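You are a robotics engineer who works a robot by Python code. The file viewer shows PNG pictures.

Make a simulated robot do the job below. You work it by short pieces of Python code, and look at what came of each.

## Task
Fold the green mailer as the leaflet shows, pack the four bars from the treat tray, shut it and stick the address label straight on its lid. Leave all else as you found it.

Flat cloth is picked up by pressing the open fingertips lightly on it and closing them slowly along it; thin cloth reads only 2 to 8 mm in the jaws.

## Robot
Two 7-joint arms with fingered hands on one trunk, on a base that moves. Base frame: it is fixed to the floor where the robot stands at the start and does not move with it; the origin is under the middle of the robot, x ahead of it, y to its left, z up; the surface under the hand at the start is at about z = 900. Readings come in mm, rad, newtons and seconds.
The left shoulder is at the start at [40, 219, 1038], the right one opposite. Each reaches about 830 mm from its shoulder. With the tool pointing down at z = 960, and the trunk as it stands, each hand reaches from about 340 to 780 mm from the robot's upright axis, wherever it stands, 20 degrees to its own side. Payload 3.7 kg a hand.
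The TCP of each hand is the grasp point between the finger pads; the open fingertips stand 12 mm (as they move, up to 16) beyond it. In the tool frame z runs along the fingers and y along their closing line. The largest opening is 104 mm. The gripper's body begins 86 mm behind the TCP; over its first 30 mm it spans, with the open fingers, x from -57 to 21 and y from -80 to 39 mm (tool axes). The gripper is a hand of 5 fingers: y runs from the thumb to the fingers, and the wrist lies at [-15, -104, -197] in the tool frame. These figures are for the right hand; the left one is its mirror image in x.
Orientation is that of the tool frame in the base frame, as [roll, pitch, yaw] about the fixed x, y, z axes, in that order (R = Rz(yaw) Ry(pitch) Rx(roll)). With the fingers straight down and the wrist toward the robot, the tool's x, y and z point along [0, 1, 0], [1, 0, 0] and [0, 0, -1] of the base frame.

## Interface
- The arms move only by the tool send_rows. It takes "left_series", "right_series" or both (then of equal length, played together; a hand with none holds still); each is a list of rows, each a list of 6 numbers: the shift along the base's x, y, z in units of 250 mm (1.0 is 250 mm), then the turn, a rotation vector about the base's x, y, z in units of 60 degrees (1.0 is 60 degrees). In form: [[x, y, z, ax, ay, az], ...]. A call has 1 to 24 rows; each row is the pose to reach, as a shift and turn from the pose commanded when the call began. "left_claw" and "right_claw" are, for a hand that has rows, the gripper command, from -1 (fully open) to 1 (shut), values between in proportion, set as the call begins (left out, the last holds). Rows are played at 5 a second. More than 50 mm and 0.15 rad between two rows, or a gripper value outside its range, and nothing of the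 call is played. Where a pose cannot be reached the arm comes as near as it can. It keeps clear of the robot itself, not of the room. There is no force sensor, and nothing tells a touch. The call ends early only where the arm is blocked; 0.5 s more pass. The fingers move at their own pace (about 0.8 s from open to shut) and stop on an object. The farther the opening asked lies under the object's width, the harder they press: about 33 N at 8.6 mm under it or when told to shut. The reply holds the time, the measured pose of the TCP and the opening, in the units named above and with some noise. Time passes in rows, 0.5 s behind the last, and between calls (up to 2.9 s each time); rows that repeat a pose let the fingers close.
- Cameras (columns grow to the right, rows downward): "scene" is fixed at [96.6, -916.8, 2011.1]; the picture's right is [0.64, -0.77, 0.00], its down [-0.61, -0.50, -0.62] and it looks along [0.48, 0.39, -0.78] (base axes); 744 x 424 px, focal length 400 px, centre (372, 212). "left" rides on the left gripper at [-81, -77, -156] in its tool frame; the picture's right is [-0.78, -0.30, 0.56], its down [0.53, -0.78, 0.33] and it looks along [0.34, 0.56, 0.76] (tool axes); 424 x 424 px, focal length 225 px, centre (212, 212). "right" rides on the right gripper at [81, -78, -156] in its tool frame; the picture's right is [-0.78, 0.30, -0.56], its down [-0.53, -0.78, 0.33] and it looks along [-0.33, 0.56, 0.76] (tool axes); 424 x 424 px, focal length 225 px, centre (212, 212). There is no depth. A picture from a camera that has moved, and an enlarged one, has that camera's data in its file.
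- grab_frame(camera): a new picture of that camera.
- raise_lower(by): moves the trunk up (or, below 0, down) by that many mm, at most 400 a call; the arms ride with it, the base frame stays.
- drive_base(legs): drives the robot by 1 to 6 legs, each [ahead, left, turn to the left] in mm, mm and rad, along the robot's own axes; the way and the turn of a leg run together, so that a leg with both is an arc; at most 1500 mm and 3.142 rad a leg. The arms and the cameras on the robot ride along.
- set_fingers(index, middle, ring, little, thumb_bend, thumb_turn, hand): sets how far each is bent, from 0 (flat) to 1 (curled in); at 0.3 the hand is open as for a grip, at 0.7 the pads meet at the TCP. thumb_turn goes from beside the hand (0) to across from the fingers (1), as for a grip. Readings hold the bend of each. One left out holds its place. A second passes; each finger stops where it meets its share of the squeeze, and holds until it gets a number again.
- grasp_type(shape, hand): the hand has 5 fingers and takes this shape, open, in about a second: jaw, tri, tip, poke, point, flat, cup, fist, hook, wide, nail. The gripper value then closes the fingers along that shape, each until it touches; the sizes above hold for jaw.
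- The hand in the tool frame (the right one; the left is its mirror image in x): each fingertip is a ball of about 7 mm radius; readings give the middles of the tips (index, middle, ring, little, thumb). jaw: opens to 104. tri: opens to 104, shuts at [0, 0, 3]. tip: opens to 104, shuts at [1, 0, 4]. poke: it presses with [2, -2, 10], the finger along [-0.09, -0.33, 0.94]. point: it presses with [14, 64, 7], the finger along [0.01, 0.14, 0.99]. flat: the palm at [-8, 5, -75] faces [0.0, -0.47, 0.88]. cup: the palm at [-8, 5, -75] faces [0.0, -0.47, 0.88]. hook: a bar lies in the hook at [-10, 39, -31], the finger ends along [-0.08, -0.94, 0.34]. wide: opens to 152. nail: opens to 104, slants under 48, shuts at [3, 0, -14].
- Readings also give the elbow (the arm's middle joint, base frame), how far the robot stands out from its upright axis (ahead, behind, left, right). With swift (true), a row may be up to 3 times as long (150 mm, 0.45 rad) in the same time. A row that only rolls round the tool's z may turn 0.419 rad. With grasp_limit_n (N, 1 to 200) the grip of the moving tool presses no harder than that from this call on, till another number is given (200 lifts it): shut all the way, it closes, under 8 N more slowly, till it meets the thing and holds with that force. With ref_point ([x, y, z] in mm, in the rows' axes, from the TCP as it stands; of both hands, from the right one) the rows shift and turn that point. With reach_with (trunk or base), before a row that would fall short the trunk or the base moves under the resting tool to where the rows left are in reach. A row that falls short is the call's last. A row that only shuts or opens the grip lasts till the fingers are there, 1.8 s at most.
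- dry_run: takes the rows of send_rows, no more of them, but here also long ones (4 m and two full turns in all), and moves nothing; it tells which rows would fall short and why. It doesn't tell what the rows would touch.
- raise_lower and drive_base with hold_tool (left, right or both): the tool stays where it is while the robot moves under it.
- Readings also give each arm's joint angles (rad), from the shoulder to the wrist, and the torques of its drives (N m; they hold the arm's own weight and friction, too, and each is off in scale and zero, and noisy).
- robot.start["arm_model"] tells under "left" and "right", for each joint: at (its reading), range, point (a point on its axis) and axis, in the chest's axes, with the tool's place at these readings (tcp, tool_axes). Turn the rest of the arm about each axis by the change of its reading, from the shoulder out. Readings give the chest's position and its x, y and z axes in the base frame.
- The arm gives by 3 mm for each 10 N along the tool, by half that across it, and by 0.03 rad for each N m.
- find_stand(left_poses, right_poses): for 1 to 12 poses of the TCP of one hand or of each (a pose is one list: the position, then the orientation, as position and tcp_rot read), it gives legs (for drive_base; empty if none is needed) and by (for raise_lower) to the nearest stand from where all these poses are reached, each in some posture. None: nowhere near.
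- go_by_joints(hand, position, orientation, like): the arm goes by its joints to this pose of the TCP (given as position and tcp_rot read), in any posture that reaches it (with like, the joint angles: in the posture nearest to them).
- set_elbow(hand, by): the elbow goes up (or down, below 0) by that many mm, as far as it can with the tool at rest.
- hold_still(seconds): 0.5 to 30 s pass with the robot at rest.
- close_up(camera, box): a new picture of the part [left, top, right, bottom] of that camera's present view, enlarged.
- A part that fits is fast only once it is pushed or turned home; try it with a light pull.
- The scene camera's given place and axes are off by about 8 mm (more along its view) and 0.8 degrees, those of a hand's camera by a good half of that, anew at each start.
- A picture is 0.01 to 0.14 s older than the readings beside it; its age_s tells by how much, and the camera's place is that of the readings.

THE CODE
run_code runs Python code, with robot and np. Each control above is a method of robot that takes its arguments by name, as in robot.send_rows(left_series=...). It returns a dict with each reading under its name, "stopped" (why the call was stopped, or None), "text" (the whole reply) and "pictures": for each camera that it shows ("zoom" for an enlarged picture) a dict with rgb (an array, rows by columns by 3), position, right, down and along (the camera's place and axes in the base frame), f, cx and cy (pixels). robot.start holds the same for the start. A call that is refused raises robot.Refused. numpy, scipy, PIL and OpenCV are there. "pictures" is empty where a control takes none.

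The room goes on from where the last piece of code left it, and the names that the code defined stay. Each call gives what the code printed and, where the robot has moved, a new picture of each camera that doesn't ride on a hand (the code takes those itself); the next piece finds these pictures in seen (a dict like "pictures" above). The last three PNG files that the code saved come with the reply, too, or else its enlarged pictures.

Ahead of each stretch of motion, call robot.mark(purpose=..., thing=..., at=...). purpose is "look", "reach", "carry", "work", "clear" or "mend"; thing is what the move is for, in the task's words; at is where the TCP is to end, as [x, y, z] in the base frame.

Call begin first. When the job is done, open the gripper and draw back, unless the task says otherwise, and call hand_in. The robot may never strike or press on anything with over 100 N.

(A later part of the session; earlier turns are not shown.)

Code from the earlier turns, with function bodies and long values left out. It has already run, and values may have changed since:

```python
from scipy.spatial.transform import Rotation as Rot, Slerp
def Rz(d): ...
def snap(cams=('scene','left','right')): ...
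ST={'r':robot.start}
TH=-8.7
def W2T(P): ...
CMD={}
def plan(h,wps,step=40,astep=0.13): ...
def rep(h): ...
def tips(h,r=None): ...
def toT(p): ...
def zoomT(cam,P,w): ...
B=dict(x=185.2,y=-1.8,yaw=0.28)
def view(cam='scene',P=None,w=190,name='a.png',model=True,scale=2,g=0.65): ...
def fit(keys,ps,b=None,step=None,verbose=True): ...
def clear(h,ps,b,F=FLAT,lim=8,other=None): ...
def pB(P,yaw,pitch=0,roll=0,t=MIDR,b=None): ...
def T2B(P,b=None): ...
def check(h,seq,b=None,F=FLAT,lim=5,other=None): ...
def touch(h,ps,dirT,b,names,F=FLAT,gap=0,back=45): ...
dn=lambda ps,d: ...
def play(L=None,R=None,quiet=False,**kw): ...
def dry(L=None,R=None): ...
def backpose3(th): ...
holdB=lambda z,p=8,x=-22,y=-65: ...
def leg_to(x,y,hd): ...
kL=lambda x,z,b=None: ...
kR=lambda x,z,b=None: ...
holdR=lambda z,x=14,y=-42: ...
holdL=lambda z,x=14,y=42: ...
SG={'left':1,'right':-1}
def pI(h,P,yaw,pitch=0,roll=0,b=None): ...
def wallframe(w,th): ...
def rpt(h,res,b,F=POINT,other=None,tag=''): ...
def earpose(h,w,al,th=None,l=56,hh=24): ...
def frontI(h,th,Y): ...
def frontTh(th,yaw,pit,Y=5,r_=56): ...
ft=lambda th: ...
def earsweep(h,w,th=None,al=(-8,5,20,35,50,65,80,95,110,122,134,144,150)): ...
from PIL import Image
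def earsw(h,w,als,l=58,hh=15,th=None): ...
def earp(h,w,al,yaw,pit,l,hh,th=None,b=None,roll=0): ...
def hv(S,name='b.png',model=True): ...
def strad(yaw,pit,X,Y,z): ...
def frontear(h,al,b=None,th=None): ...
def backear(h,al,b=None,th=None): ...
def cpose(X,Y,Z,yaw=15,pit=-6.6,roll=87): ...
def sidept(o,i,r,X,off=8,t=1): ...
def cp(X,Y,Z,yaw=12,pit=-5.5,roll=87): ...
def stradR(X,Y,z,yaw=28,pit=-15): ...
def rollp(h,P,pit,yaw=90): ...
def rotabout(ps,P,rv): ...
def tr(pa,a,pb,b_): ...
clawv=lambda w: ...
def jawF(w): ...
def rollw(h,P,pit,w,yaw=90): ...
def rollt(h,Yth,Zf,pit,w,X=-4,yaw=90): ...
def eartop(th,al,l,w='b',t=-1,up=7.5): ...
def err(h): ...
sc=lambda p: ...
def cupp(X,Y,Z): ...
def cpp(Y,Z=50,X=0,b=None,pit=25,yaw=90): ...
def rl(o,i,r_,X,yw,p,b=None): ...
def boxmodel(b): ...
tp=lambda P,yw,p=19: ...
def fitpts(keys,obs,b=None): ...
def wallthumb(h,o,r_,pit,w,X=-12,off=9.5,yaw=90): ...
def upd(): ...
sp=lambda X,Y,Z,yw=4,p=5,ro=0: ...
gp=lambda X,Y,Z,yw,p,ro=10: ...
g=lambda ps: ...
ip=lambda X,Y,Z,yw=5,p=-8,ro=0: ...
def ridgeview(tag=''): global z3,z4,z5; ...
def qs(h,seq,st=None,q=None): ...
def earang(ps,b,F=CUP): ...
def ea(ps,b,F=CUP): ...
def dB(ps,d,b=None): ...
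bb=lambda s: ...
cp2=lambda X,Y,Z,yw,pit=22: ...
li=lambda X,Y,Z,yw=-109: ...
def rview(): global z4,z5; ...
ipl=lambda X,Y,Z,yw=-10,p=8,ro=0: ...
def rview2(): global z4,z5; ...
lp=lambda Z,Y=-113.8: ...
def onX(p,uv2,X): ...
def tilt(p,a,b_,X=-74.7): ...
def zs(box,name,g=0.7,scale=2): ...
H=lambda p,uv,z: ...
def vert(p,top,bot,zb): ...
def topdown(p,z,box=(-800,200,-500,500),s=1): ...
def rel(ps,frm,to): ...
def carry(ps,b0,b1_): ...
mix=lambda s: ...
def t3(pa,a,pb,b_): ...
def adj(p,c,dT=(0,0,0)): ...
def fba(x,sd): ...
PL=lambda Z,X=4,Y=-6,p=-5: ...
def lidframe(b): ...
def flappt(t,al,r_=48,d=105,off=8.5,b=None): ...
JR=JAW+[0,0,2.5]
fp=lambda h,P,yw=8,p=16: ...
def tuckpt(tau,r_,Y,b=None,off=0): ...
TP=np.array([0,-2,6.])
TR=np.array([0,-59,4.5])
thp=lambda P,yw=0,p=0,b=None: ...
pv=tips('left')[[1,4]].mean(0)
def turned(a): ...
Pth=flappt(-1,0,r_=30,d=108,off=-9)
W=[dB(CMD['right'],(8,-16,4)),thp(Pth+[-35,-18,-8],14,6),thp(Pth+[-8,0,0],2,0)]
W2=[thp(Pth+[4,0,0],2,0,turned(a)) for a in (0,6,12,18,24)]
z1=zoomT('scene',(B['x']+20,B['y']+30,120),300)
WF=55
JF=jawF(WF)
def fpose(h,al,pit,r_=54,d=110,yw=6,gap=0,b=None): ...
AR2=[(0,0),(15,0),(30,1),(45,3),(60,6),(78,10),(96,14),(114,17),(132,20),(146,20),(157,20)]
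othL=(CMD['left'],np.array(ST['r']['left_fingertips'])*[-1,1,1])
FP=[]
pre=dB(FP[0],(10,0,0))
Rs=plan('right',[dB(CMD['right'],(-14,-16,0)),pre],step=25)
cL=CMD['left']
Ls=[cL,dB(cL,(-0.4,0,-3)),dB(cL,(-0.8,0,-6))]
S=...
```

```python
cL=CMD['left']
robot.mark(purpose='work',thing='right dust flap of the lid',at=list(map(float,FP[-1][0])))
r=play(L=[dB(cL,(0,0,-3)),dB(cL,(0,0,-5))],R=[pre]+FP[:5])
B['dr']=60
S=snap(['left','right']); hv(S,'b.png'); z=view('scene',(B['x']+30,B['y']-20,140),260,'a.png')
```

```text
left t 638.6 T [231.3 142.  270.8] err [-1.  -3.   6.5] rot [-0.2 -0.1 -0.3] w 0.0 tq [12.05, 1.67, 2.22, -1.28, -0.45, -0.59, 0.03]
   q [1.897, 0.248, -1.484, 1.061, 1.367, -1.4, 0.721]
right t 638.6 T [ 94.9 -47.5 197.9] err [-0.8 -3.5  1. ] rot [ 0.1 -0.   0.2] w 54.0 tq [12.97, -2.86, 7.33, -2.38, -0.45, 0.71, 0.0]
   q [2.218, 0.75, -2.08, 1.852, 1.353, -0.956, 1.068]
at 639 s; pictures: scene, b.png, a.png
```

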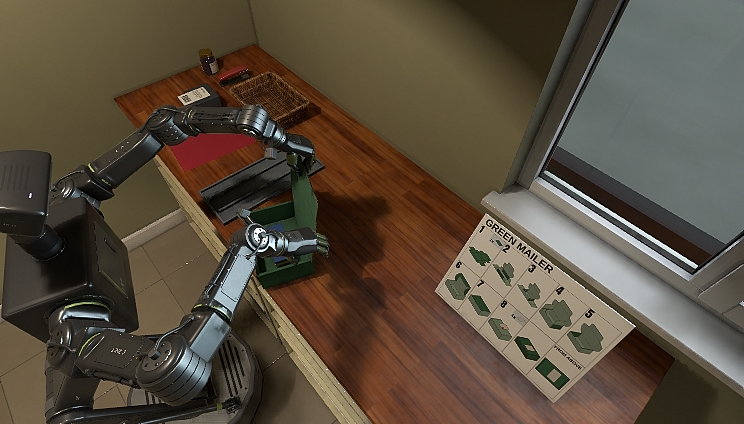

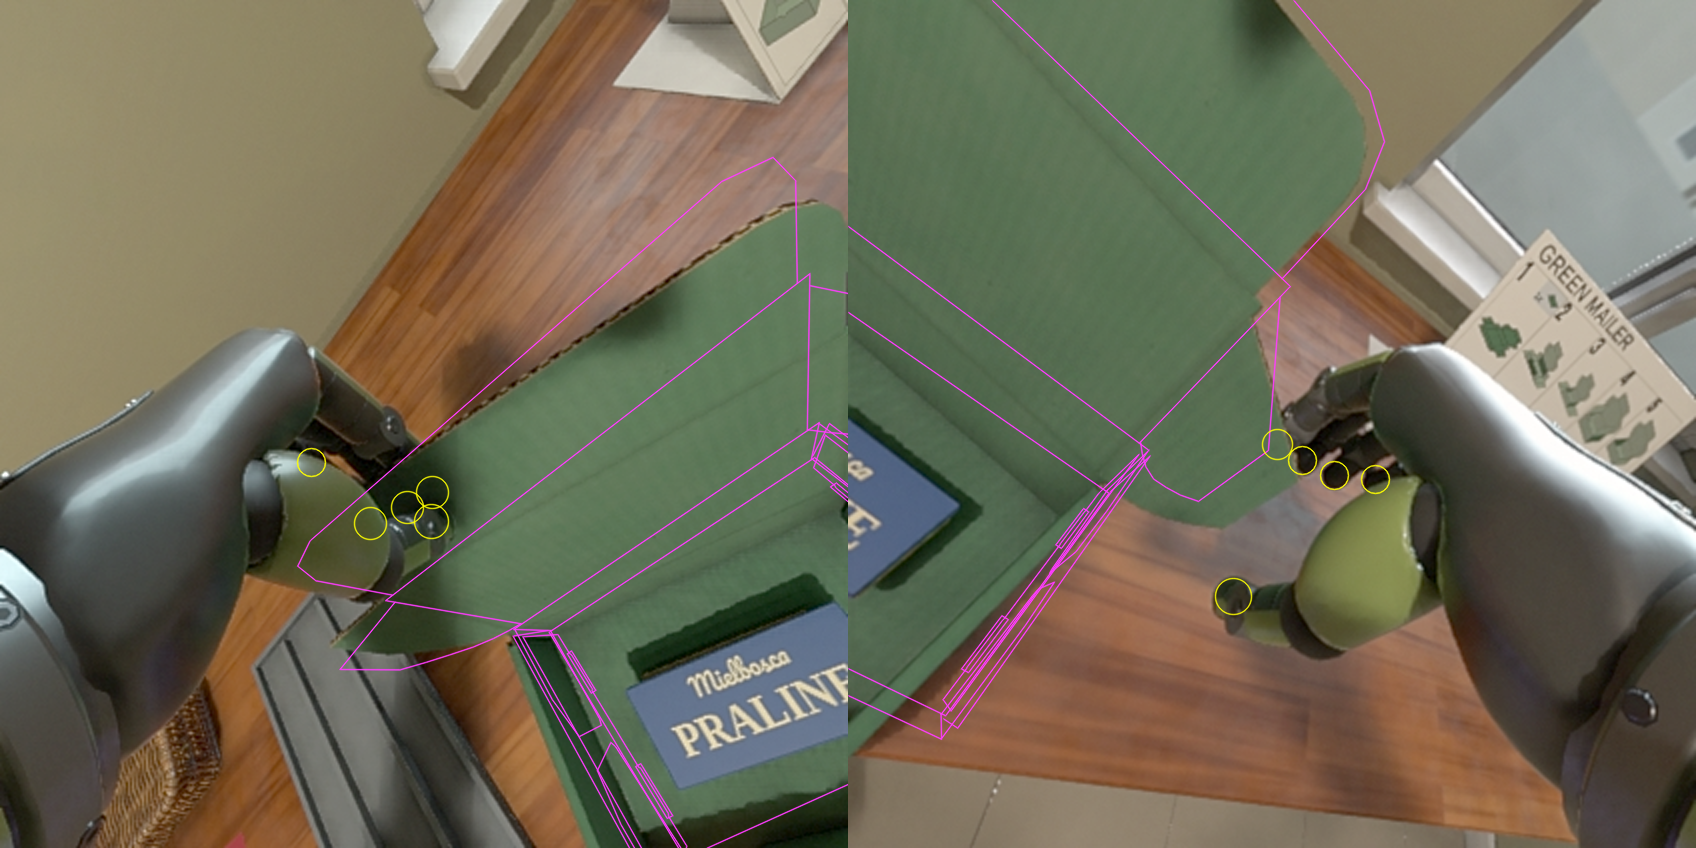

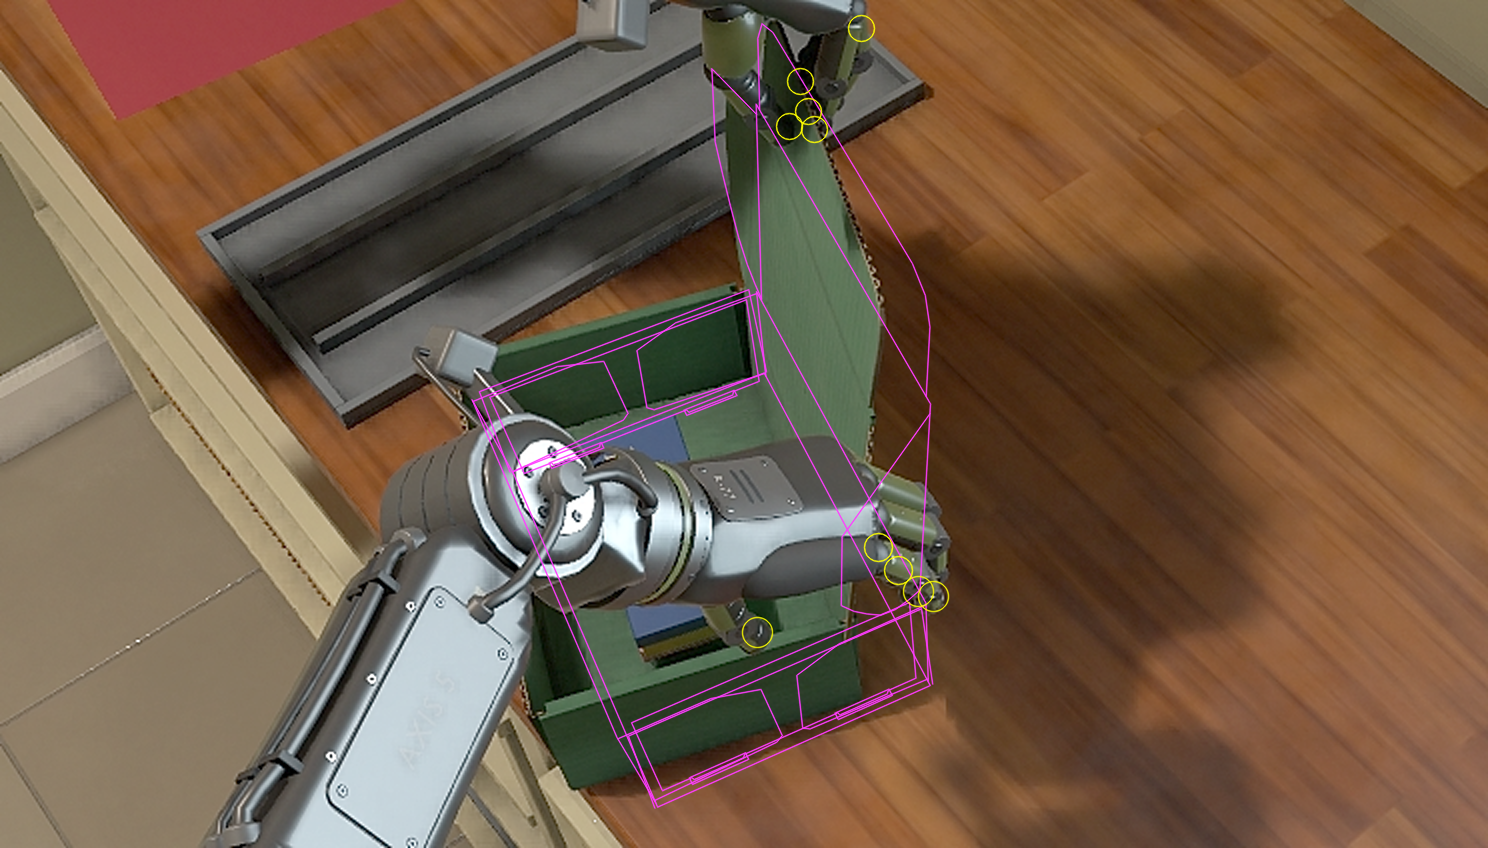

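```python
B.update(x=100,y=140,yaw=-23,dr=22)
z1=zoomT('scene',(B['x']+20,B['y']+30,120),300)
fit(['x','y','yaw','lid','dr','t'],[z1,toT(S['left']),toT(S['right'])])
z=view('scene',(B['x']+30,B['y']-20,140),260,'a.png'); hv(S,'b.png')
print(T2B(tips('right')).round(1),T2B(tips('left')).round(1),boxmodel(B)['base'].round())
```

```text
fit 4149 {'x': 95.9, 'y': 137.9, 'yaw': -20.8, 'tilt': 0, 'b': 86.2, 'dr': 21.9, 'lid': -6.8, 'f': 85, 'ebl': 89, 'ebr': 89, 'efl': 89, 'efr': 89, 'ol': 90, 'il': 180, 'or': 90, 'ir': 180, 'roll': 0, 't': 1.1}
[[  94.8 -160.9  198.2]
 [ 100.6 -175.8  196.8]
 [ 105.4 -192.7  200.4]
 [ 109.9 -206.2  213.6]
 [  30.  -182.2  190.6]] [[127.1  47.7 266.7]
 [128.   61.8 265.9]
 [128.8  79.  270.8]
 [166.5  93.7 282.4]
 [115.4  51.8 269.1]] [[-22.  51.   2.]
 [126.  -5.   2.]
 [213. 225.   2.]
 [ 66. 281.   2.]
 [-22.  51.   2.]]
at 639 s; pictures: a.png, b.png
```

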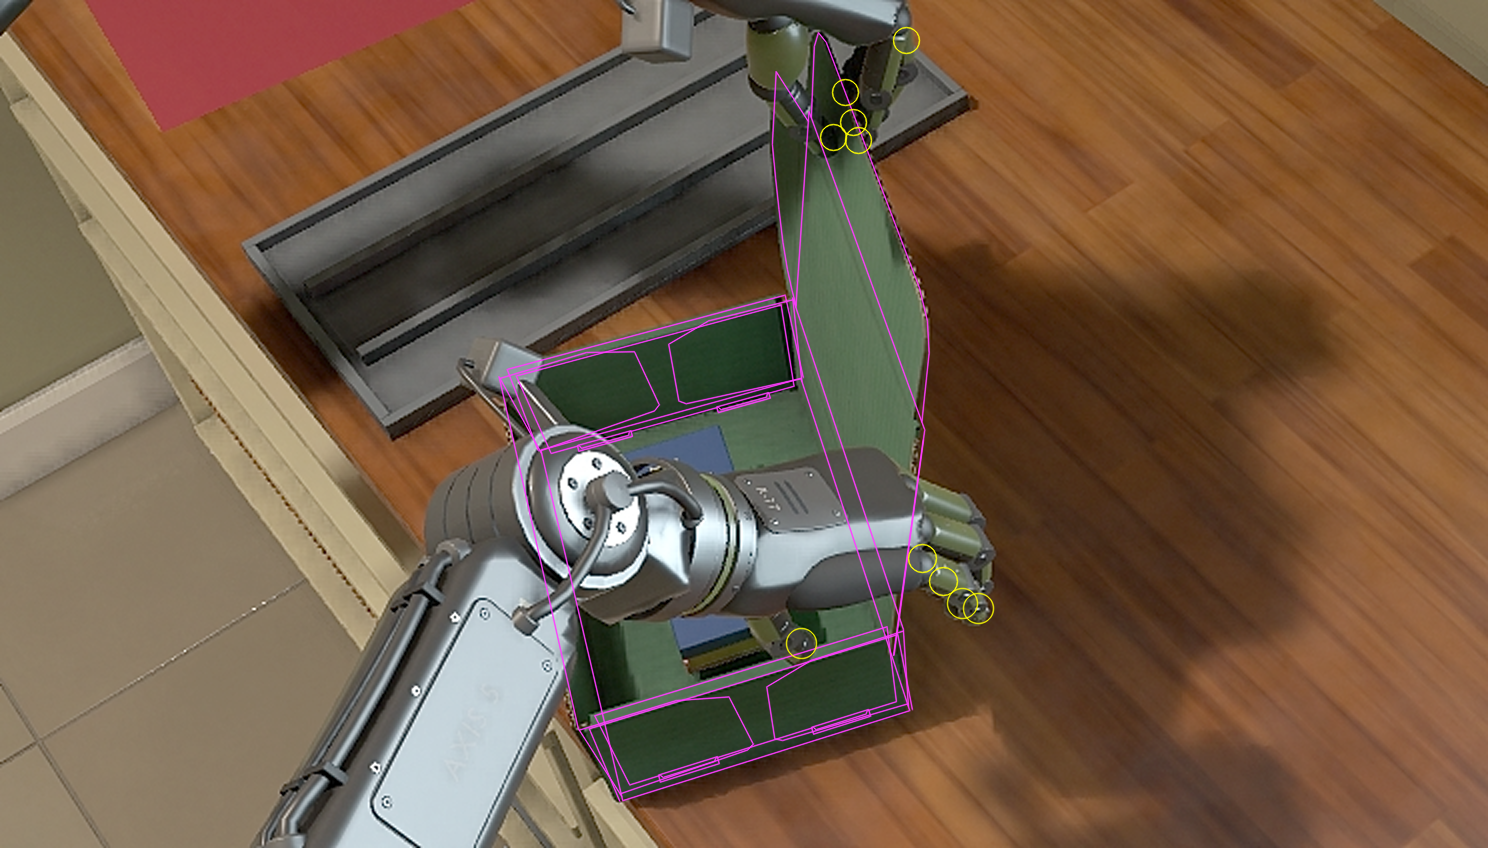

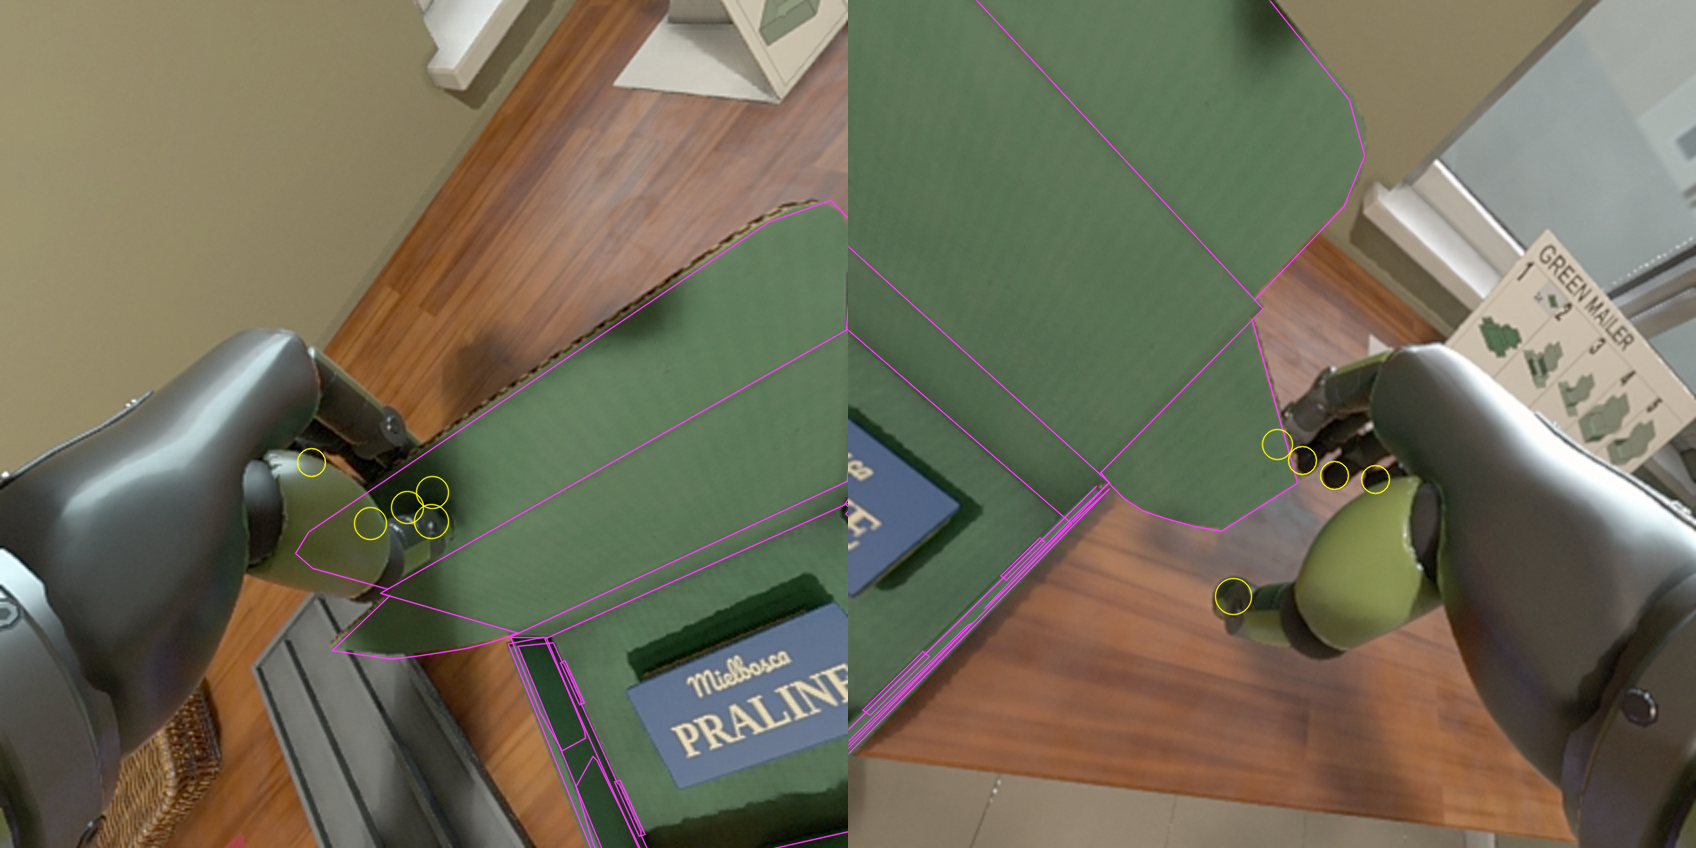

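```python
print(B, AR2, TP)
S=snap(['scene','left','right'])
```

```text
{'x': 95.9, 'y': 137.9, 'yaw': -20.8, 'tilt': 0, 'b': 86.2, 'dr': 21.9, 'lid': -6.8, 'f': 85, 'ebl': 89, 'ebr': 89, 'efl': 89, 'efr': 89, 'ol': 90, 'il': 180, 'or': 90, 'ir': 180, 'roll': 0, 't': 1.1} [(0, 0), (15, 0), (30, 1), (45, 3), (60, 6), (78, 10), (96, 14), (114, 17), (132, 20), (146, 20), (157, 20)] [ 0. -2.  6.]
at 639 s; pictures: none, as the robot has not moved
```

```python
z=view('scene',(B['x']+20,B['y']+10,130),300,'a.png',model=False)
hv(S,'b.png',model=False)
Image.fromarray(S['scene']['rgb']).resize((1488,848)).save('c.png')
rep('left'); rep('right')
```

```text
left t 638.6 T [231.3 142.  270.8] err [-1.  -3.   6.5] rot [-0.2 -0.1 -0.3] w 0.0 tq [12.05, 1.67, 2.22, -1.28, -0.45, -0.59, 0.03]
right t 638.6 T [ 94.9 -47.5 197.9] err [-0.8 -3.5  1. ] rot [ 0.1 -0.   0.2] w 54.0 tq [12.97, -2.86, 7.33, -2.38, -0.45, 0.71, 0.0]
at 639 s; pictures: a.png, b.png, c.png
```

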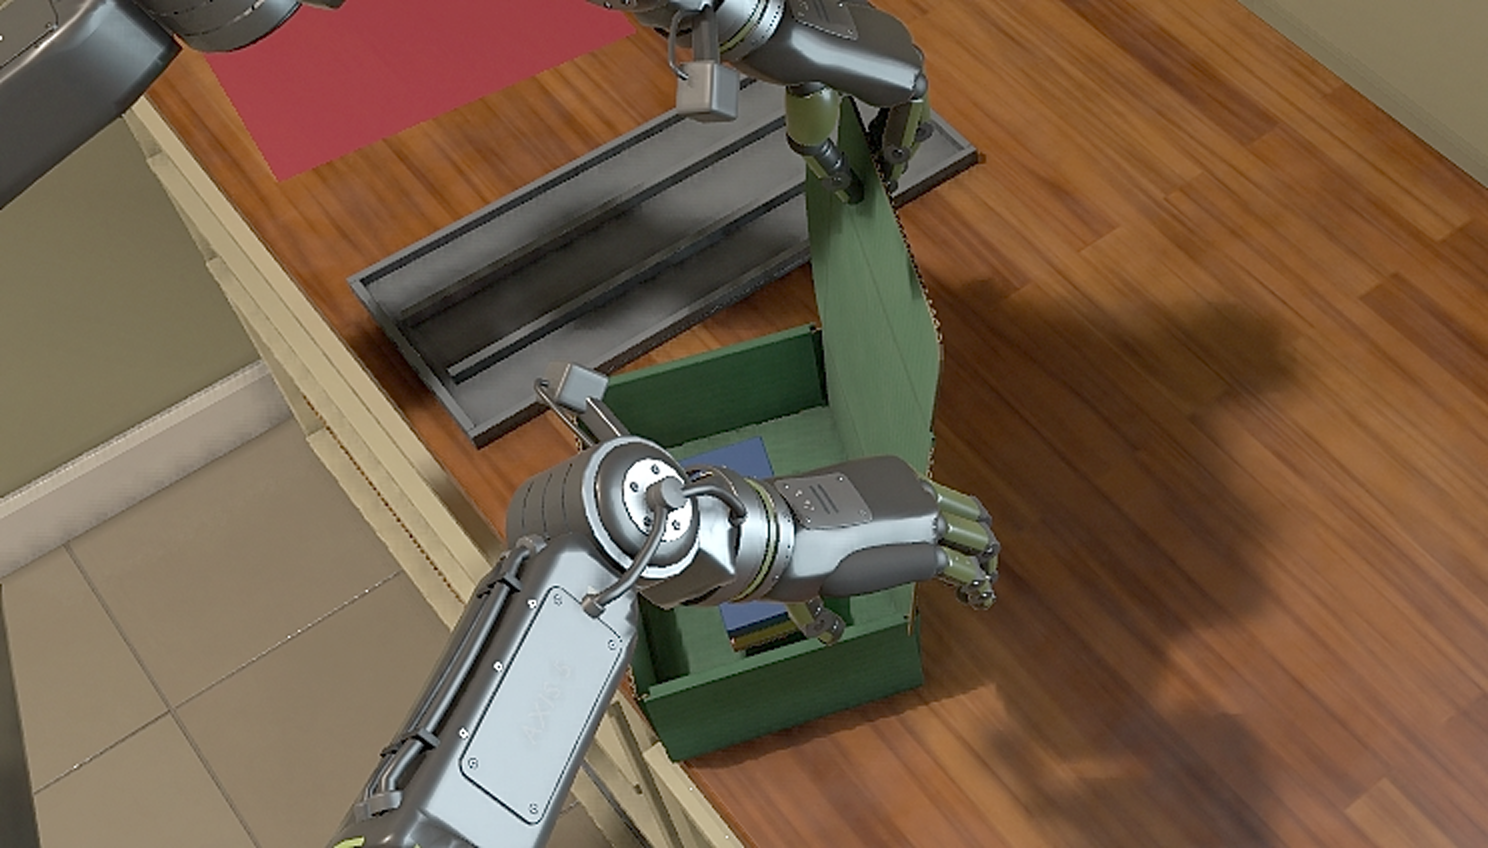

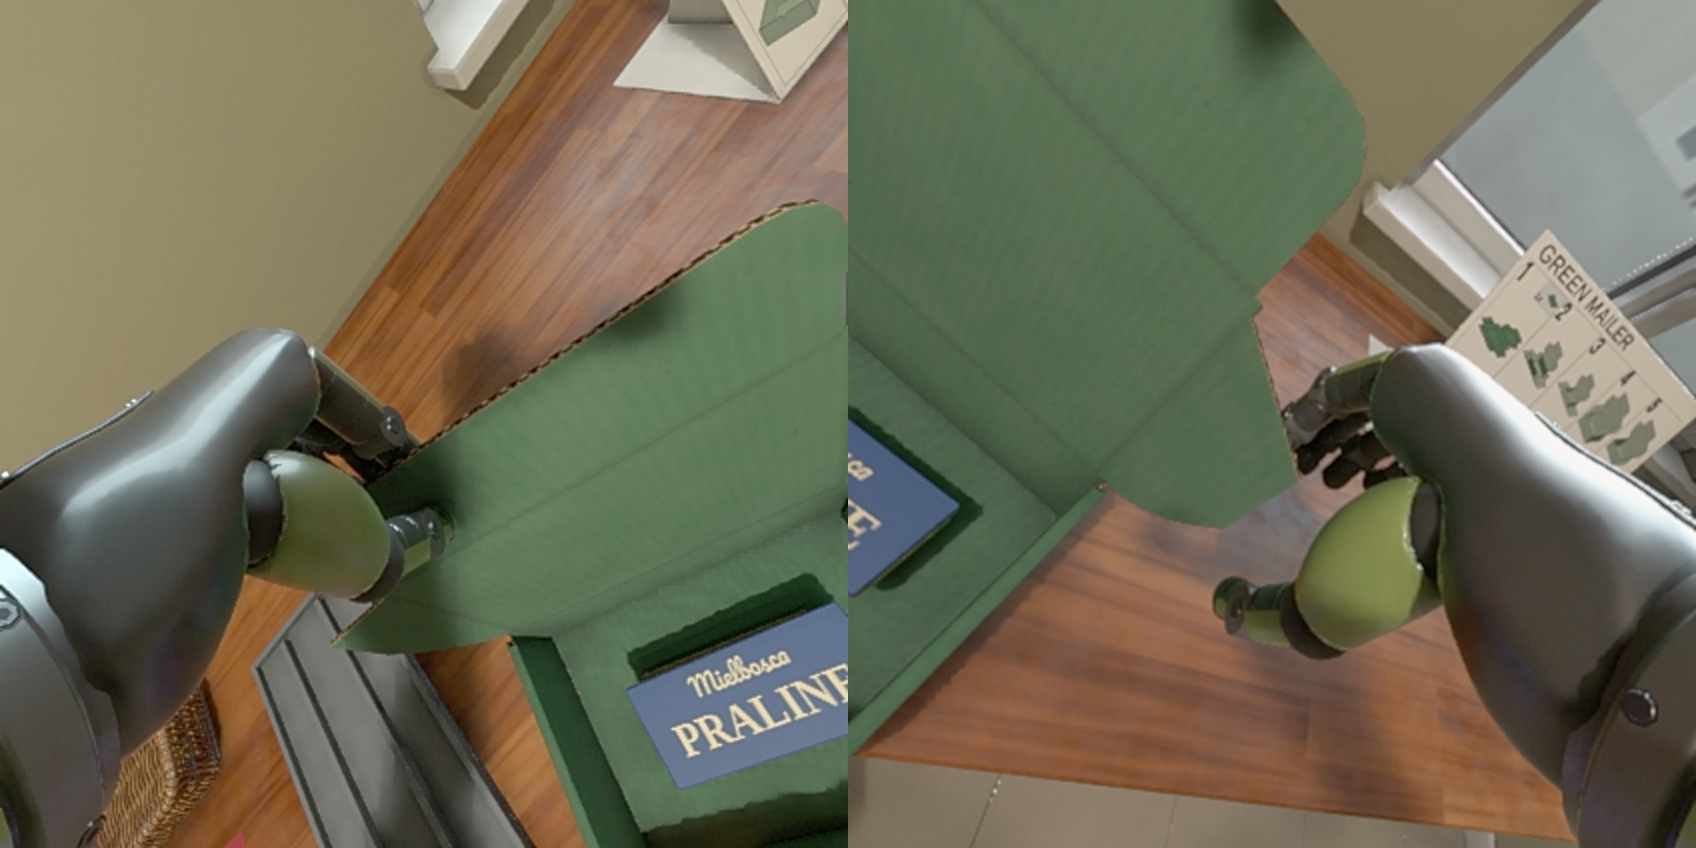

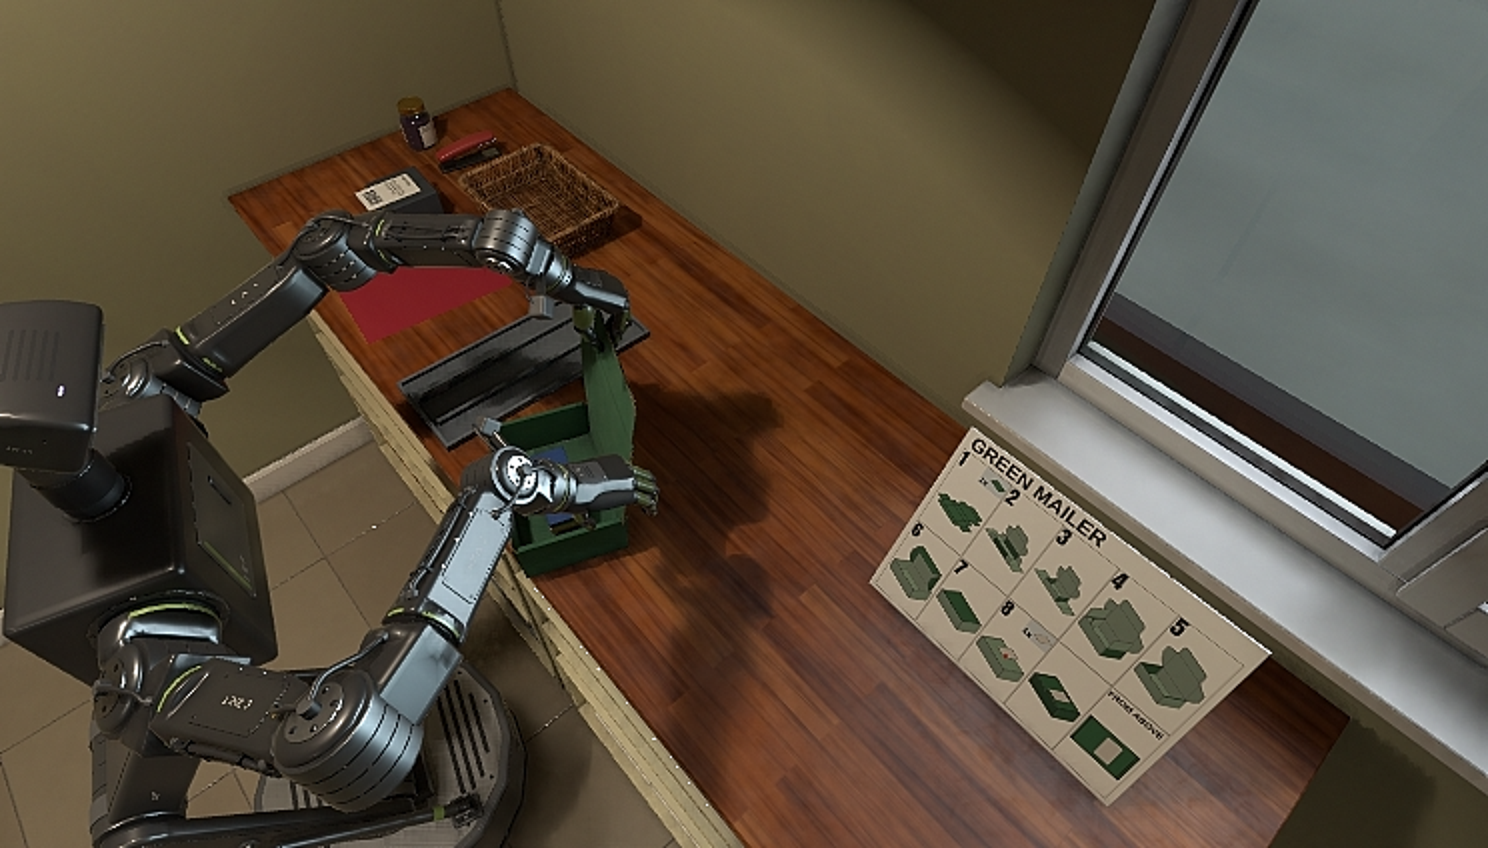

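```python
fit(['x','y','yaw','lid','dr','t'],[z,toT(S['left']),toT(S['right'])])
print('tips R',T2B(tips('right'),B).round(1)); print('tips L',T2B(tips('left'),B).round(1))
AR3=[(12,0,62),(24,0,62),(36,1,61),(48,3,60),(62,6,58),(78,10,57),(96,14,56),(114,17,56),(132,20,56),(146,20,56),(157,20,56)]
for al,pit,r_ in AR3:
    ps,w,s=fpose('right',al,pit,r_)
    print(al,T2B(W2T(ps[0]),B).round(),w,s,clear('right',ps,dict(B,dr=al),JF,lim=6,other=(CMD['left'],jawF(0))))
Rl=Rz(TH+B['yaw']).T@CMD['left'][1]; print(Rl.round(3))
```

```text
fit 4121 {'x': 95.8, 'y': 137.9, 'yaw': -20.7, 'tilt': 0, 'b': 86.2, 'dr': 21.6, 'lid': -6.8, 'f': 85, 'ebl': 89, 'ebr': 89, 'efl': 89, 'efr': 89, 'ol': 90, 'il': 180, 'or': 90, 'ir': 180, 'roll': 0, 't': 1.1}
tips R [[  94.7 -161.   198.2]
 [ 100.4 -176.   196.8]
 [ 105.1 -192.8  200.4]
 [ 109.6 -206.4  213.6]
 [  29.7 -182.2  190.6]]
tips L [[127.3  47.5 266.7]
 [128.2  61.6 265.9]
 [129.   78.8 270.8]
 [166.7  93.4 282.4]
 [115.6  51.6 269.1]]
12 [  69. -185.  195.] dr:index -2.9 {'dr': ('index', 0.3)}
24 [  56. -183.  197.] dr:index -2.9 {'dr': ('index', 0.3)}
36 [  45. -178.  199.] dr:index -3.1 {'dr': ('index', 0.3)}
48 [  35. -171.  199.] dr:index -3.3 {'dr': ('index', 0.3)}
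62 [  26. -159.  199.] dr:index -3.3 {'dr': ('index', 0.2)}
78 [  18. -144.  198.] dr:index -2.3 {'dr': ('index', 0.2)}
96 [  15. -125.  196.] dr:index -0.5 {'dr': ('index', 0.2)}
114 [  17. -106.  194.] dr:index 0.3 {'dr': ('index', 0.2)}
132 [ 25. -90. 191.] dr:index 0.3 {'dr': ('index', 0.2)}
146 [ 34. -80. 189.] dr:index 0.3 {'dr': ('index', 0.2)}
157 [ 42. -74. 188.] dr:index 0.3 {'dr': ('index', 0.2)}
[[ 0.    1.   -0.04]
 [ 1.   -0.    0.  ]
 [ 0.   -0.04 -1.  ]]
at 639 s; pictures: none, as the robot has not moved
```

```python
B['yaw']=-20.5
FR={al:fpose('right',al,pit,r_)[0] for al,pit,r_ in AR3}
L0=CMD['left']
robot.mark(purpose='work',thing='right dust flap of the mailer',at=FR[48][0].round().tolist())
L=[dn(L0,(0,0,-1.5)),dn(L0,(0,0,-3)),dn(L0,(0,0,-4.5)),dn(L0,(0,0,-4.5))]
R=[fpose('right',13,0,54)[0],FR[12],fpose('right',17,0,62)[0],FR[24]]
play(L,R,left_claw=1,grasp_limit_n=200)
S=snap(['left','right']); z=zoomT('scene',(B['x']+20,B['y']+30,120),300)
fit(['x','y','yaw','lid','dr','t'],[z,toT(S['left']),toT(S['right'])]); hv(S)
```

```text
Traceback (most recent call last):
  File "code276", line 7, in <module>
    play(L,R,left_claw=1,grasp_limit_n=200)
    ~~~~^^^^^^^^^^^^^^^^^^^^^^^^^^^^^^^^^^^
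  File "code46", line 9, in play
    r=robot.send_rows(**a,**(kw if i==0 else {k:v for k,v in kw.items() if 'claw' not in k})); ST['r']=r; RL_.append(r)
Refused: row 1 steps farther than a row can; nothing moved
at 639 s; pictures: scene
```

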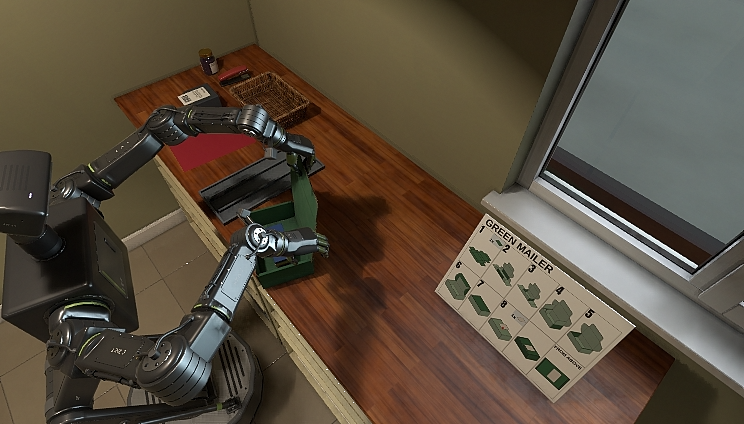

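```python
print(T2B(W2T(CMD['right'][0]),B).round(1)); print((Rz(TH+B['yaw']).T@CMD['right'][1]).round(3))
for ps in R: print(T2B(W2T(ps[0]),B).round(1), np.degrees(Rot.from_matrix(ps[1]@CMD['right'][1].T).as_rotvec()).round(1))
```

```text
[  63.6 -170.4  196.9]
[[-0.23  0.97  0.1 ]
 [ 0.97  0.23  0.02]
 [ 0.    0.1  -0.99]]
[  70.7 -177.2  194.5] [ 2.   5.7 -7.3]
[  69.3 -184.9  194.8] [ 2.   5.7 -7.3]
[  63.9 -184.5  195.8] [ 2.   5.7 -7.3]
[  56.5 -183.1  197.2] [ 2.   5.7 -7.3]
at 639 s; pictures: none, as the robot has not moved
```

```python
FR={}
for al,pit,r_ in AR3:
    ps,w,s=fpose('right',al,max(pit,6),r_,yw=13); FR[al]=ps
    print(al,w,s,clear('right',ps,dict(B,dr=al),JF,lim=6,other=(CMD['left'],jawF(0))))
robot.mark(purpose='work',thing='right dust flap of the mailer',at=FR[48][0].round().tolist())
L=[dn(L0,(0,0,-1.5)),dn(L0,(0,0,-3)),dn(L0,(0,0,-4.5)),dn(L0,(0,0,-4.5))]
R=[fpose('right',13,6,54,yw=13)[0],FR[12],fpose('right',17,6,62,yw=13)[0],FR[24]]
play(L,R,left_claw=1,grasp_limit_n=200)
S=snap(['left','right']); z=zoomT('scene',(B['x']+20,B['y']+30,120),300)
fit(['x','y','yaw','lid','dr','t'],[z,toT(S['left']),toT(S['right'])]); hv(S)
```

```text
12 dr:index -4.9 {'dr': ('index', 0.3)}
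24 dr:index -4.7 {'dr': ('index', 0.3)}
36 dr:index -4.3 {'dr': ('index', 0.3)}
48 dr:index -3.8 {'dr': ('index', 0.3)}
62 dr:index -3.2 {'dr': ('index', 0.2)}
78 dr:index -2.0 {'dr': ('index', 0.2)}
96 dr:index -0.3 {'dr': ('index', 0.3)}
114 dr:index 0.3 {'dr': ('index', 0.2)}
132 dr:index 0.3 {'dr': ('index', 0.2)}
146 dr:index 0.3 {'dr': ('index', 0.2)}
157 dr:index 0.3 {'dr': ('index', 0.2)}
left t 640.7 T [230.8 141.5 268.8] err [-1.4 -3.4  9. ] rot [-0.6 -0.2 -0.5] w 0.0 tq [8.55, 1.69, 0.62, -0.61, 0.06, -1.31, -0.02]
   q [1.894, 0.251, -1.482, 1.066, 1.361, -1.395, 0.724]
right t 640.7 T [ 84.3 -60.1 192.5] err [-1.  -1.4 -0.8] rot [ 0.1  0.2 -0.1] w 54.8 tq [14.08, -3.36, 7.16, -2.17, -0.56, 0.61, 0.04]
   q [2.218, 0.801, -2.08, 1.881, 1.342, -0.967, 1.056]
fit 3727 {'x': 95.8, 'y': 138.9, 'yaw': -20.6, 'tilt': 0, 'b': 86.2, 'dr': 20.6, 'lid': -7.0, 'f': 85, 'ebl': 89, 'ebr': 89, 'efl': 89, 'efr': 89, 'ol': 90, 'il': 180, 'or': 90, 'ir': 180, 'roll': 0, 't': -1.1}
at 641 s; pictures: scene, b.png
```

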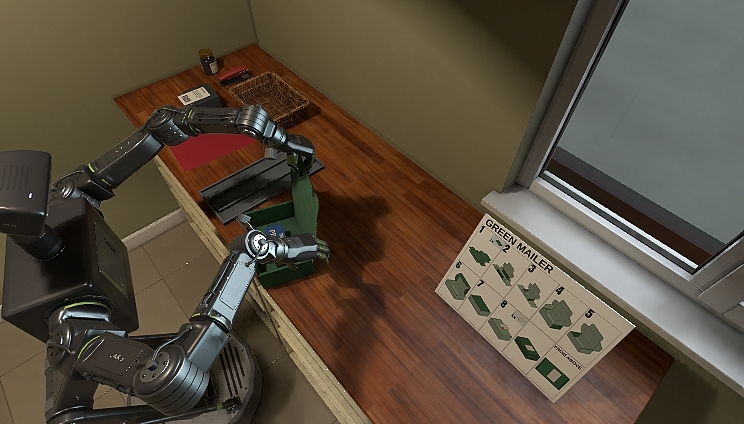

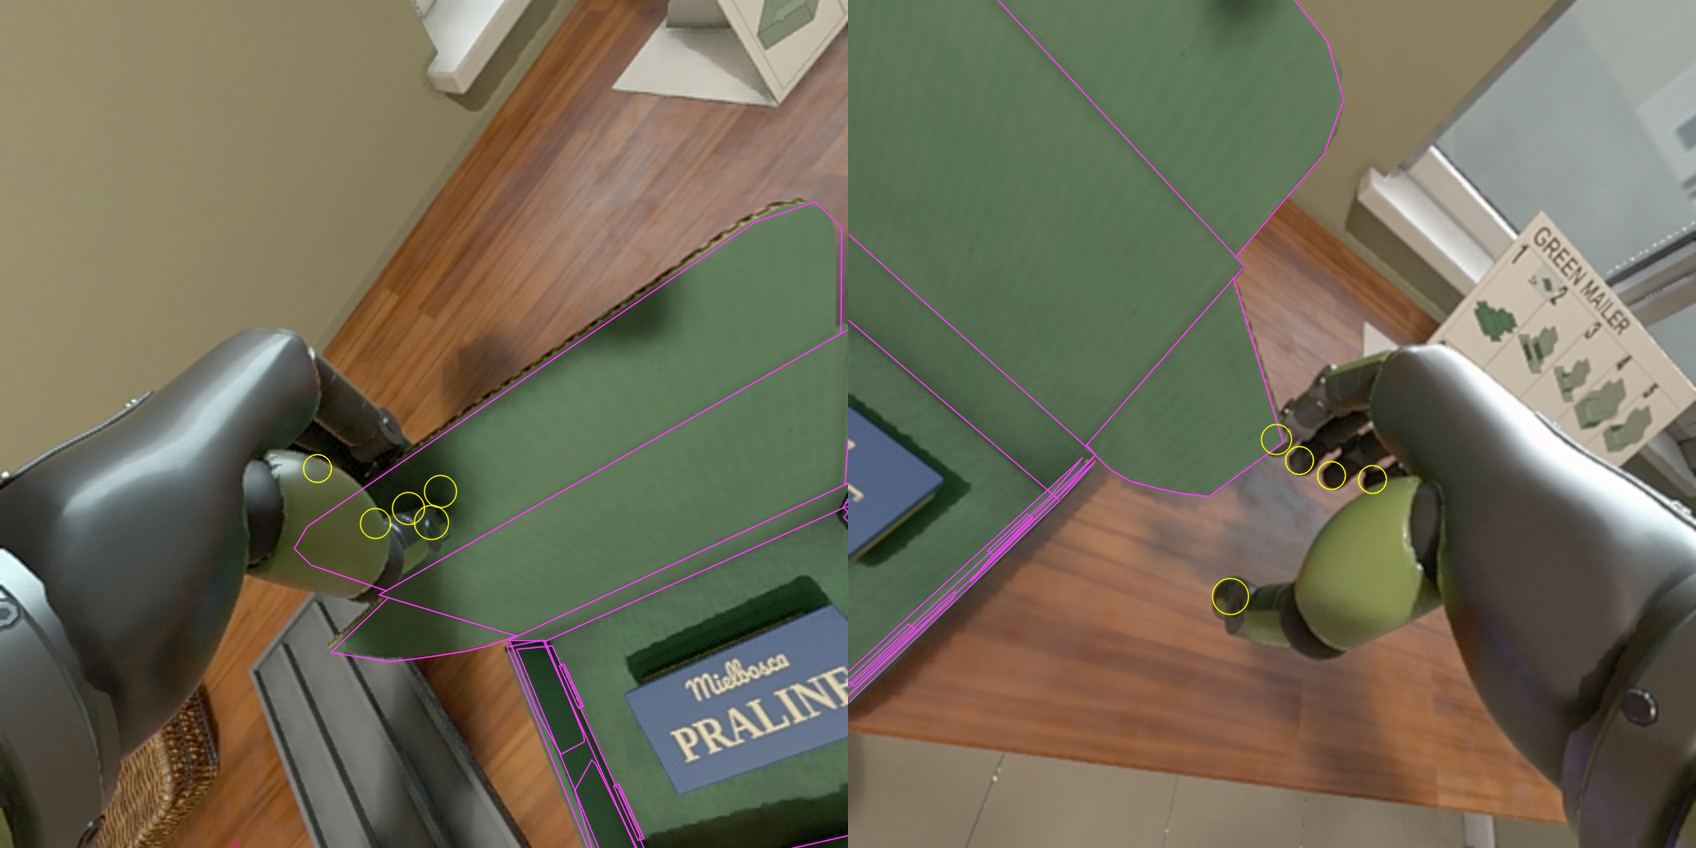

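```python
L=[dn(L0,(0,0,-6)),dn(L0,(0,0,-6.5)),dn(L0,(0,0,-6.5))]
R=[fpose('right',31,6,61,yw=13)[0],fpose('right',39,6,60.5,yw=13)[0],FR[48]]
play(L,R)
S=snap(['left','right']); z=zoomT('scene',(B['x']+20,B['y']+30,120),300)
B['dr']=40
fit(['x','y','yaw','lid','dr','t'],[z,toT(S['left']),toT(S['right'])]); hv(S)
```

```text
left t 641.8 T [231.3 141.4 268.6] err [-1.  -3.6 10.8] rot [-0.6 -0.2 -0.5] w 0.0 tq [7.67, 0.89, -0.22, -0.48, -0.02, -1.3, -0.02]
   q [1.892, 0.25, -1.482, 1.061, 1.361, -1.393, 0.721]
right t 641.8 T [ 68.6 -40.2 198. ] err [ 0.1 -1.3  0.4] rot [ 0.1 -0.  -0.2] w 55.2 tq [13.25, -3.6, 6.7, -1.52, -0.19, 0.53, 0.01]
   q [2.243, 0.798, -2.063, 1.96, 1.325, -1.011, 1.138]
fit 3575 {'x': 96.1, 'y': 139.2, 'yaw': -20.5, 'tilt': 0, 'b': 86.2, 'dr': 44.4, 'lid': -7.2, 'f': 85, 'ebl': 89, 'ebr': 89, 'efl': 89, 'efr': 89, 'ol': 90, 'il': 180, 'or': 90, 'ir': 180, 'roll': 0, 't': -1.1}
at 642 s; pictures: scene, b.png
```

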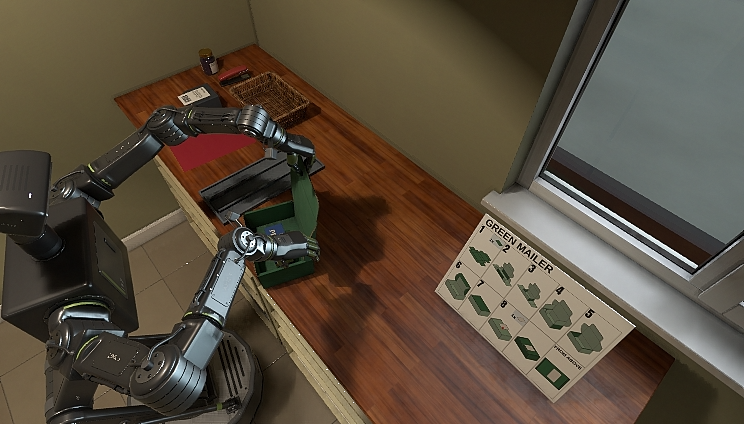

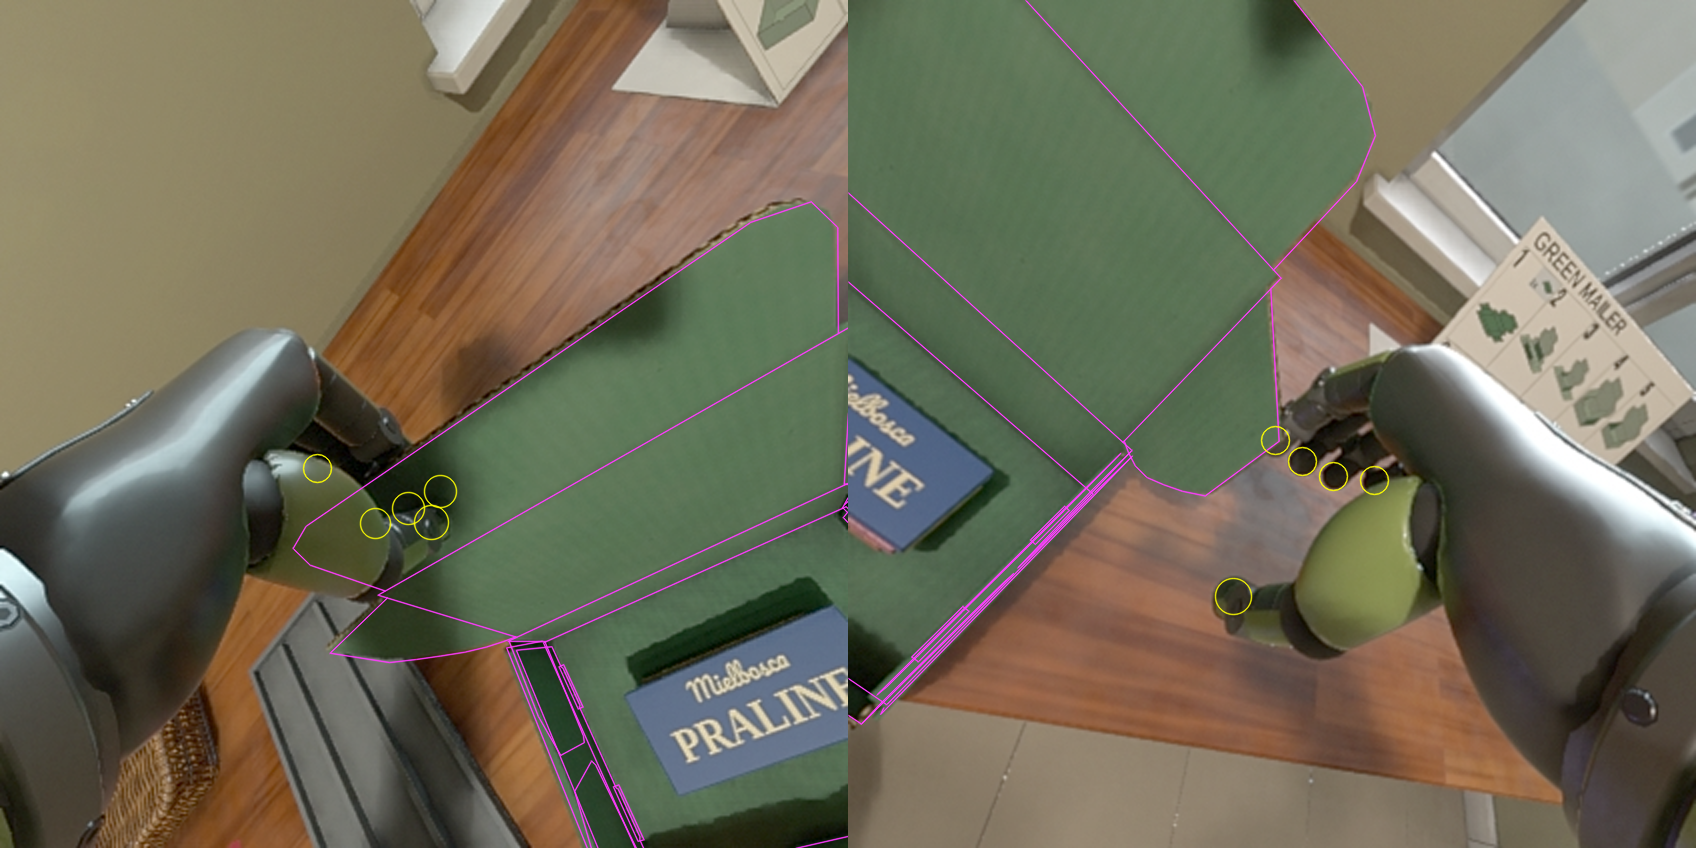

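```python
AR4=[(62,6,58),(78,10,57),(96,14,56),(114,17,56),(130,20,56),(144,20,56),(155,20,56)]
R=[fpose('right',al,pit,r_,yw=13)[0] for al,pit,r_ in AR4]
check('right',R,F=JF,lim=-100,other=(CMD['left'],jawF(0)))
robot.mark(purpose='work',thing='right dust flap of the mailer',at=R[-1][0].round().tolist())
play(None,R)
S=snap(['left','right']); z=zoomT('scene',(B['x']+20,B['y']+30,120),300)
B['dr']=150
fit(['x','y','yaw','lid','dr','t'],[z,toT(S['left']),toT(S['right'])]); hv(S); rep('left')
```

```text
right t 643.7 T [107.3  50.3 188.9] err [-1.4 -0.3  0.7] rot [-0.   0.1  0.1] w 54.4 tq [13.71, -0.52, 6.59, -2.84, -1.11, 0.22, 0.17]
   q [2.136, 0.553, -2.032, 2.033, 0.874, -1.073, 1.639]
fit 5594 {'x': 97.9, 'y': 138.5, 'yaw': -20.0, 'tilt': 0, 'b': 86.2, 'dr': 152.2, 'lid': -7.1, 'f': 85, 'ebl': 89, 'ebr': 89, 'efl': 89, 'efr': 89, 'ol': 90, 'il': 180, 'or': 90, 'ir': 180, 'roll': 0, 't': -0.1}
left t 643.7 T [232.3 144.  269. ] err [ 0.  -1.  11.2] rot [-0.7 -0.4 -0.4] w 0.0 tq [7.94, 0.76, -0.04, 0.14, 0.36, -1.63, -0.05]
at 644 s; pictures: scene, b.png
```

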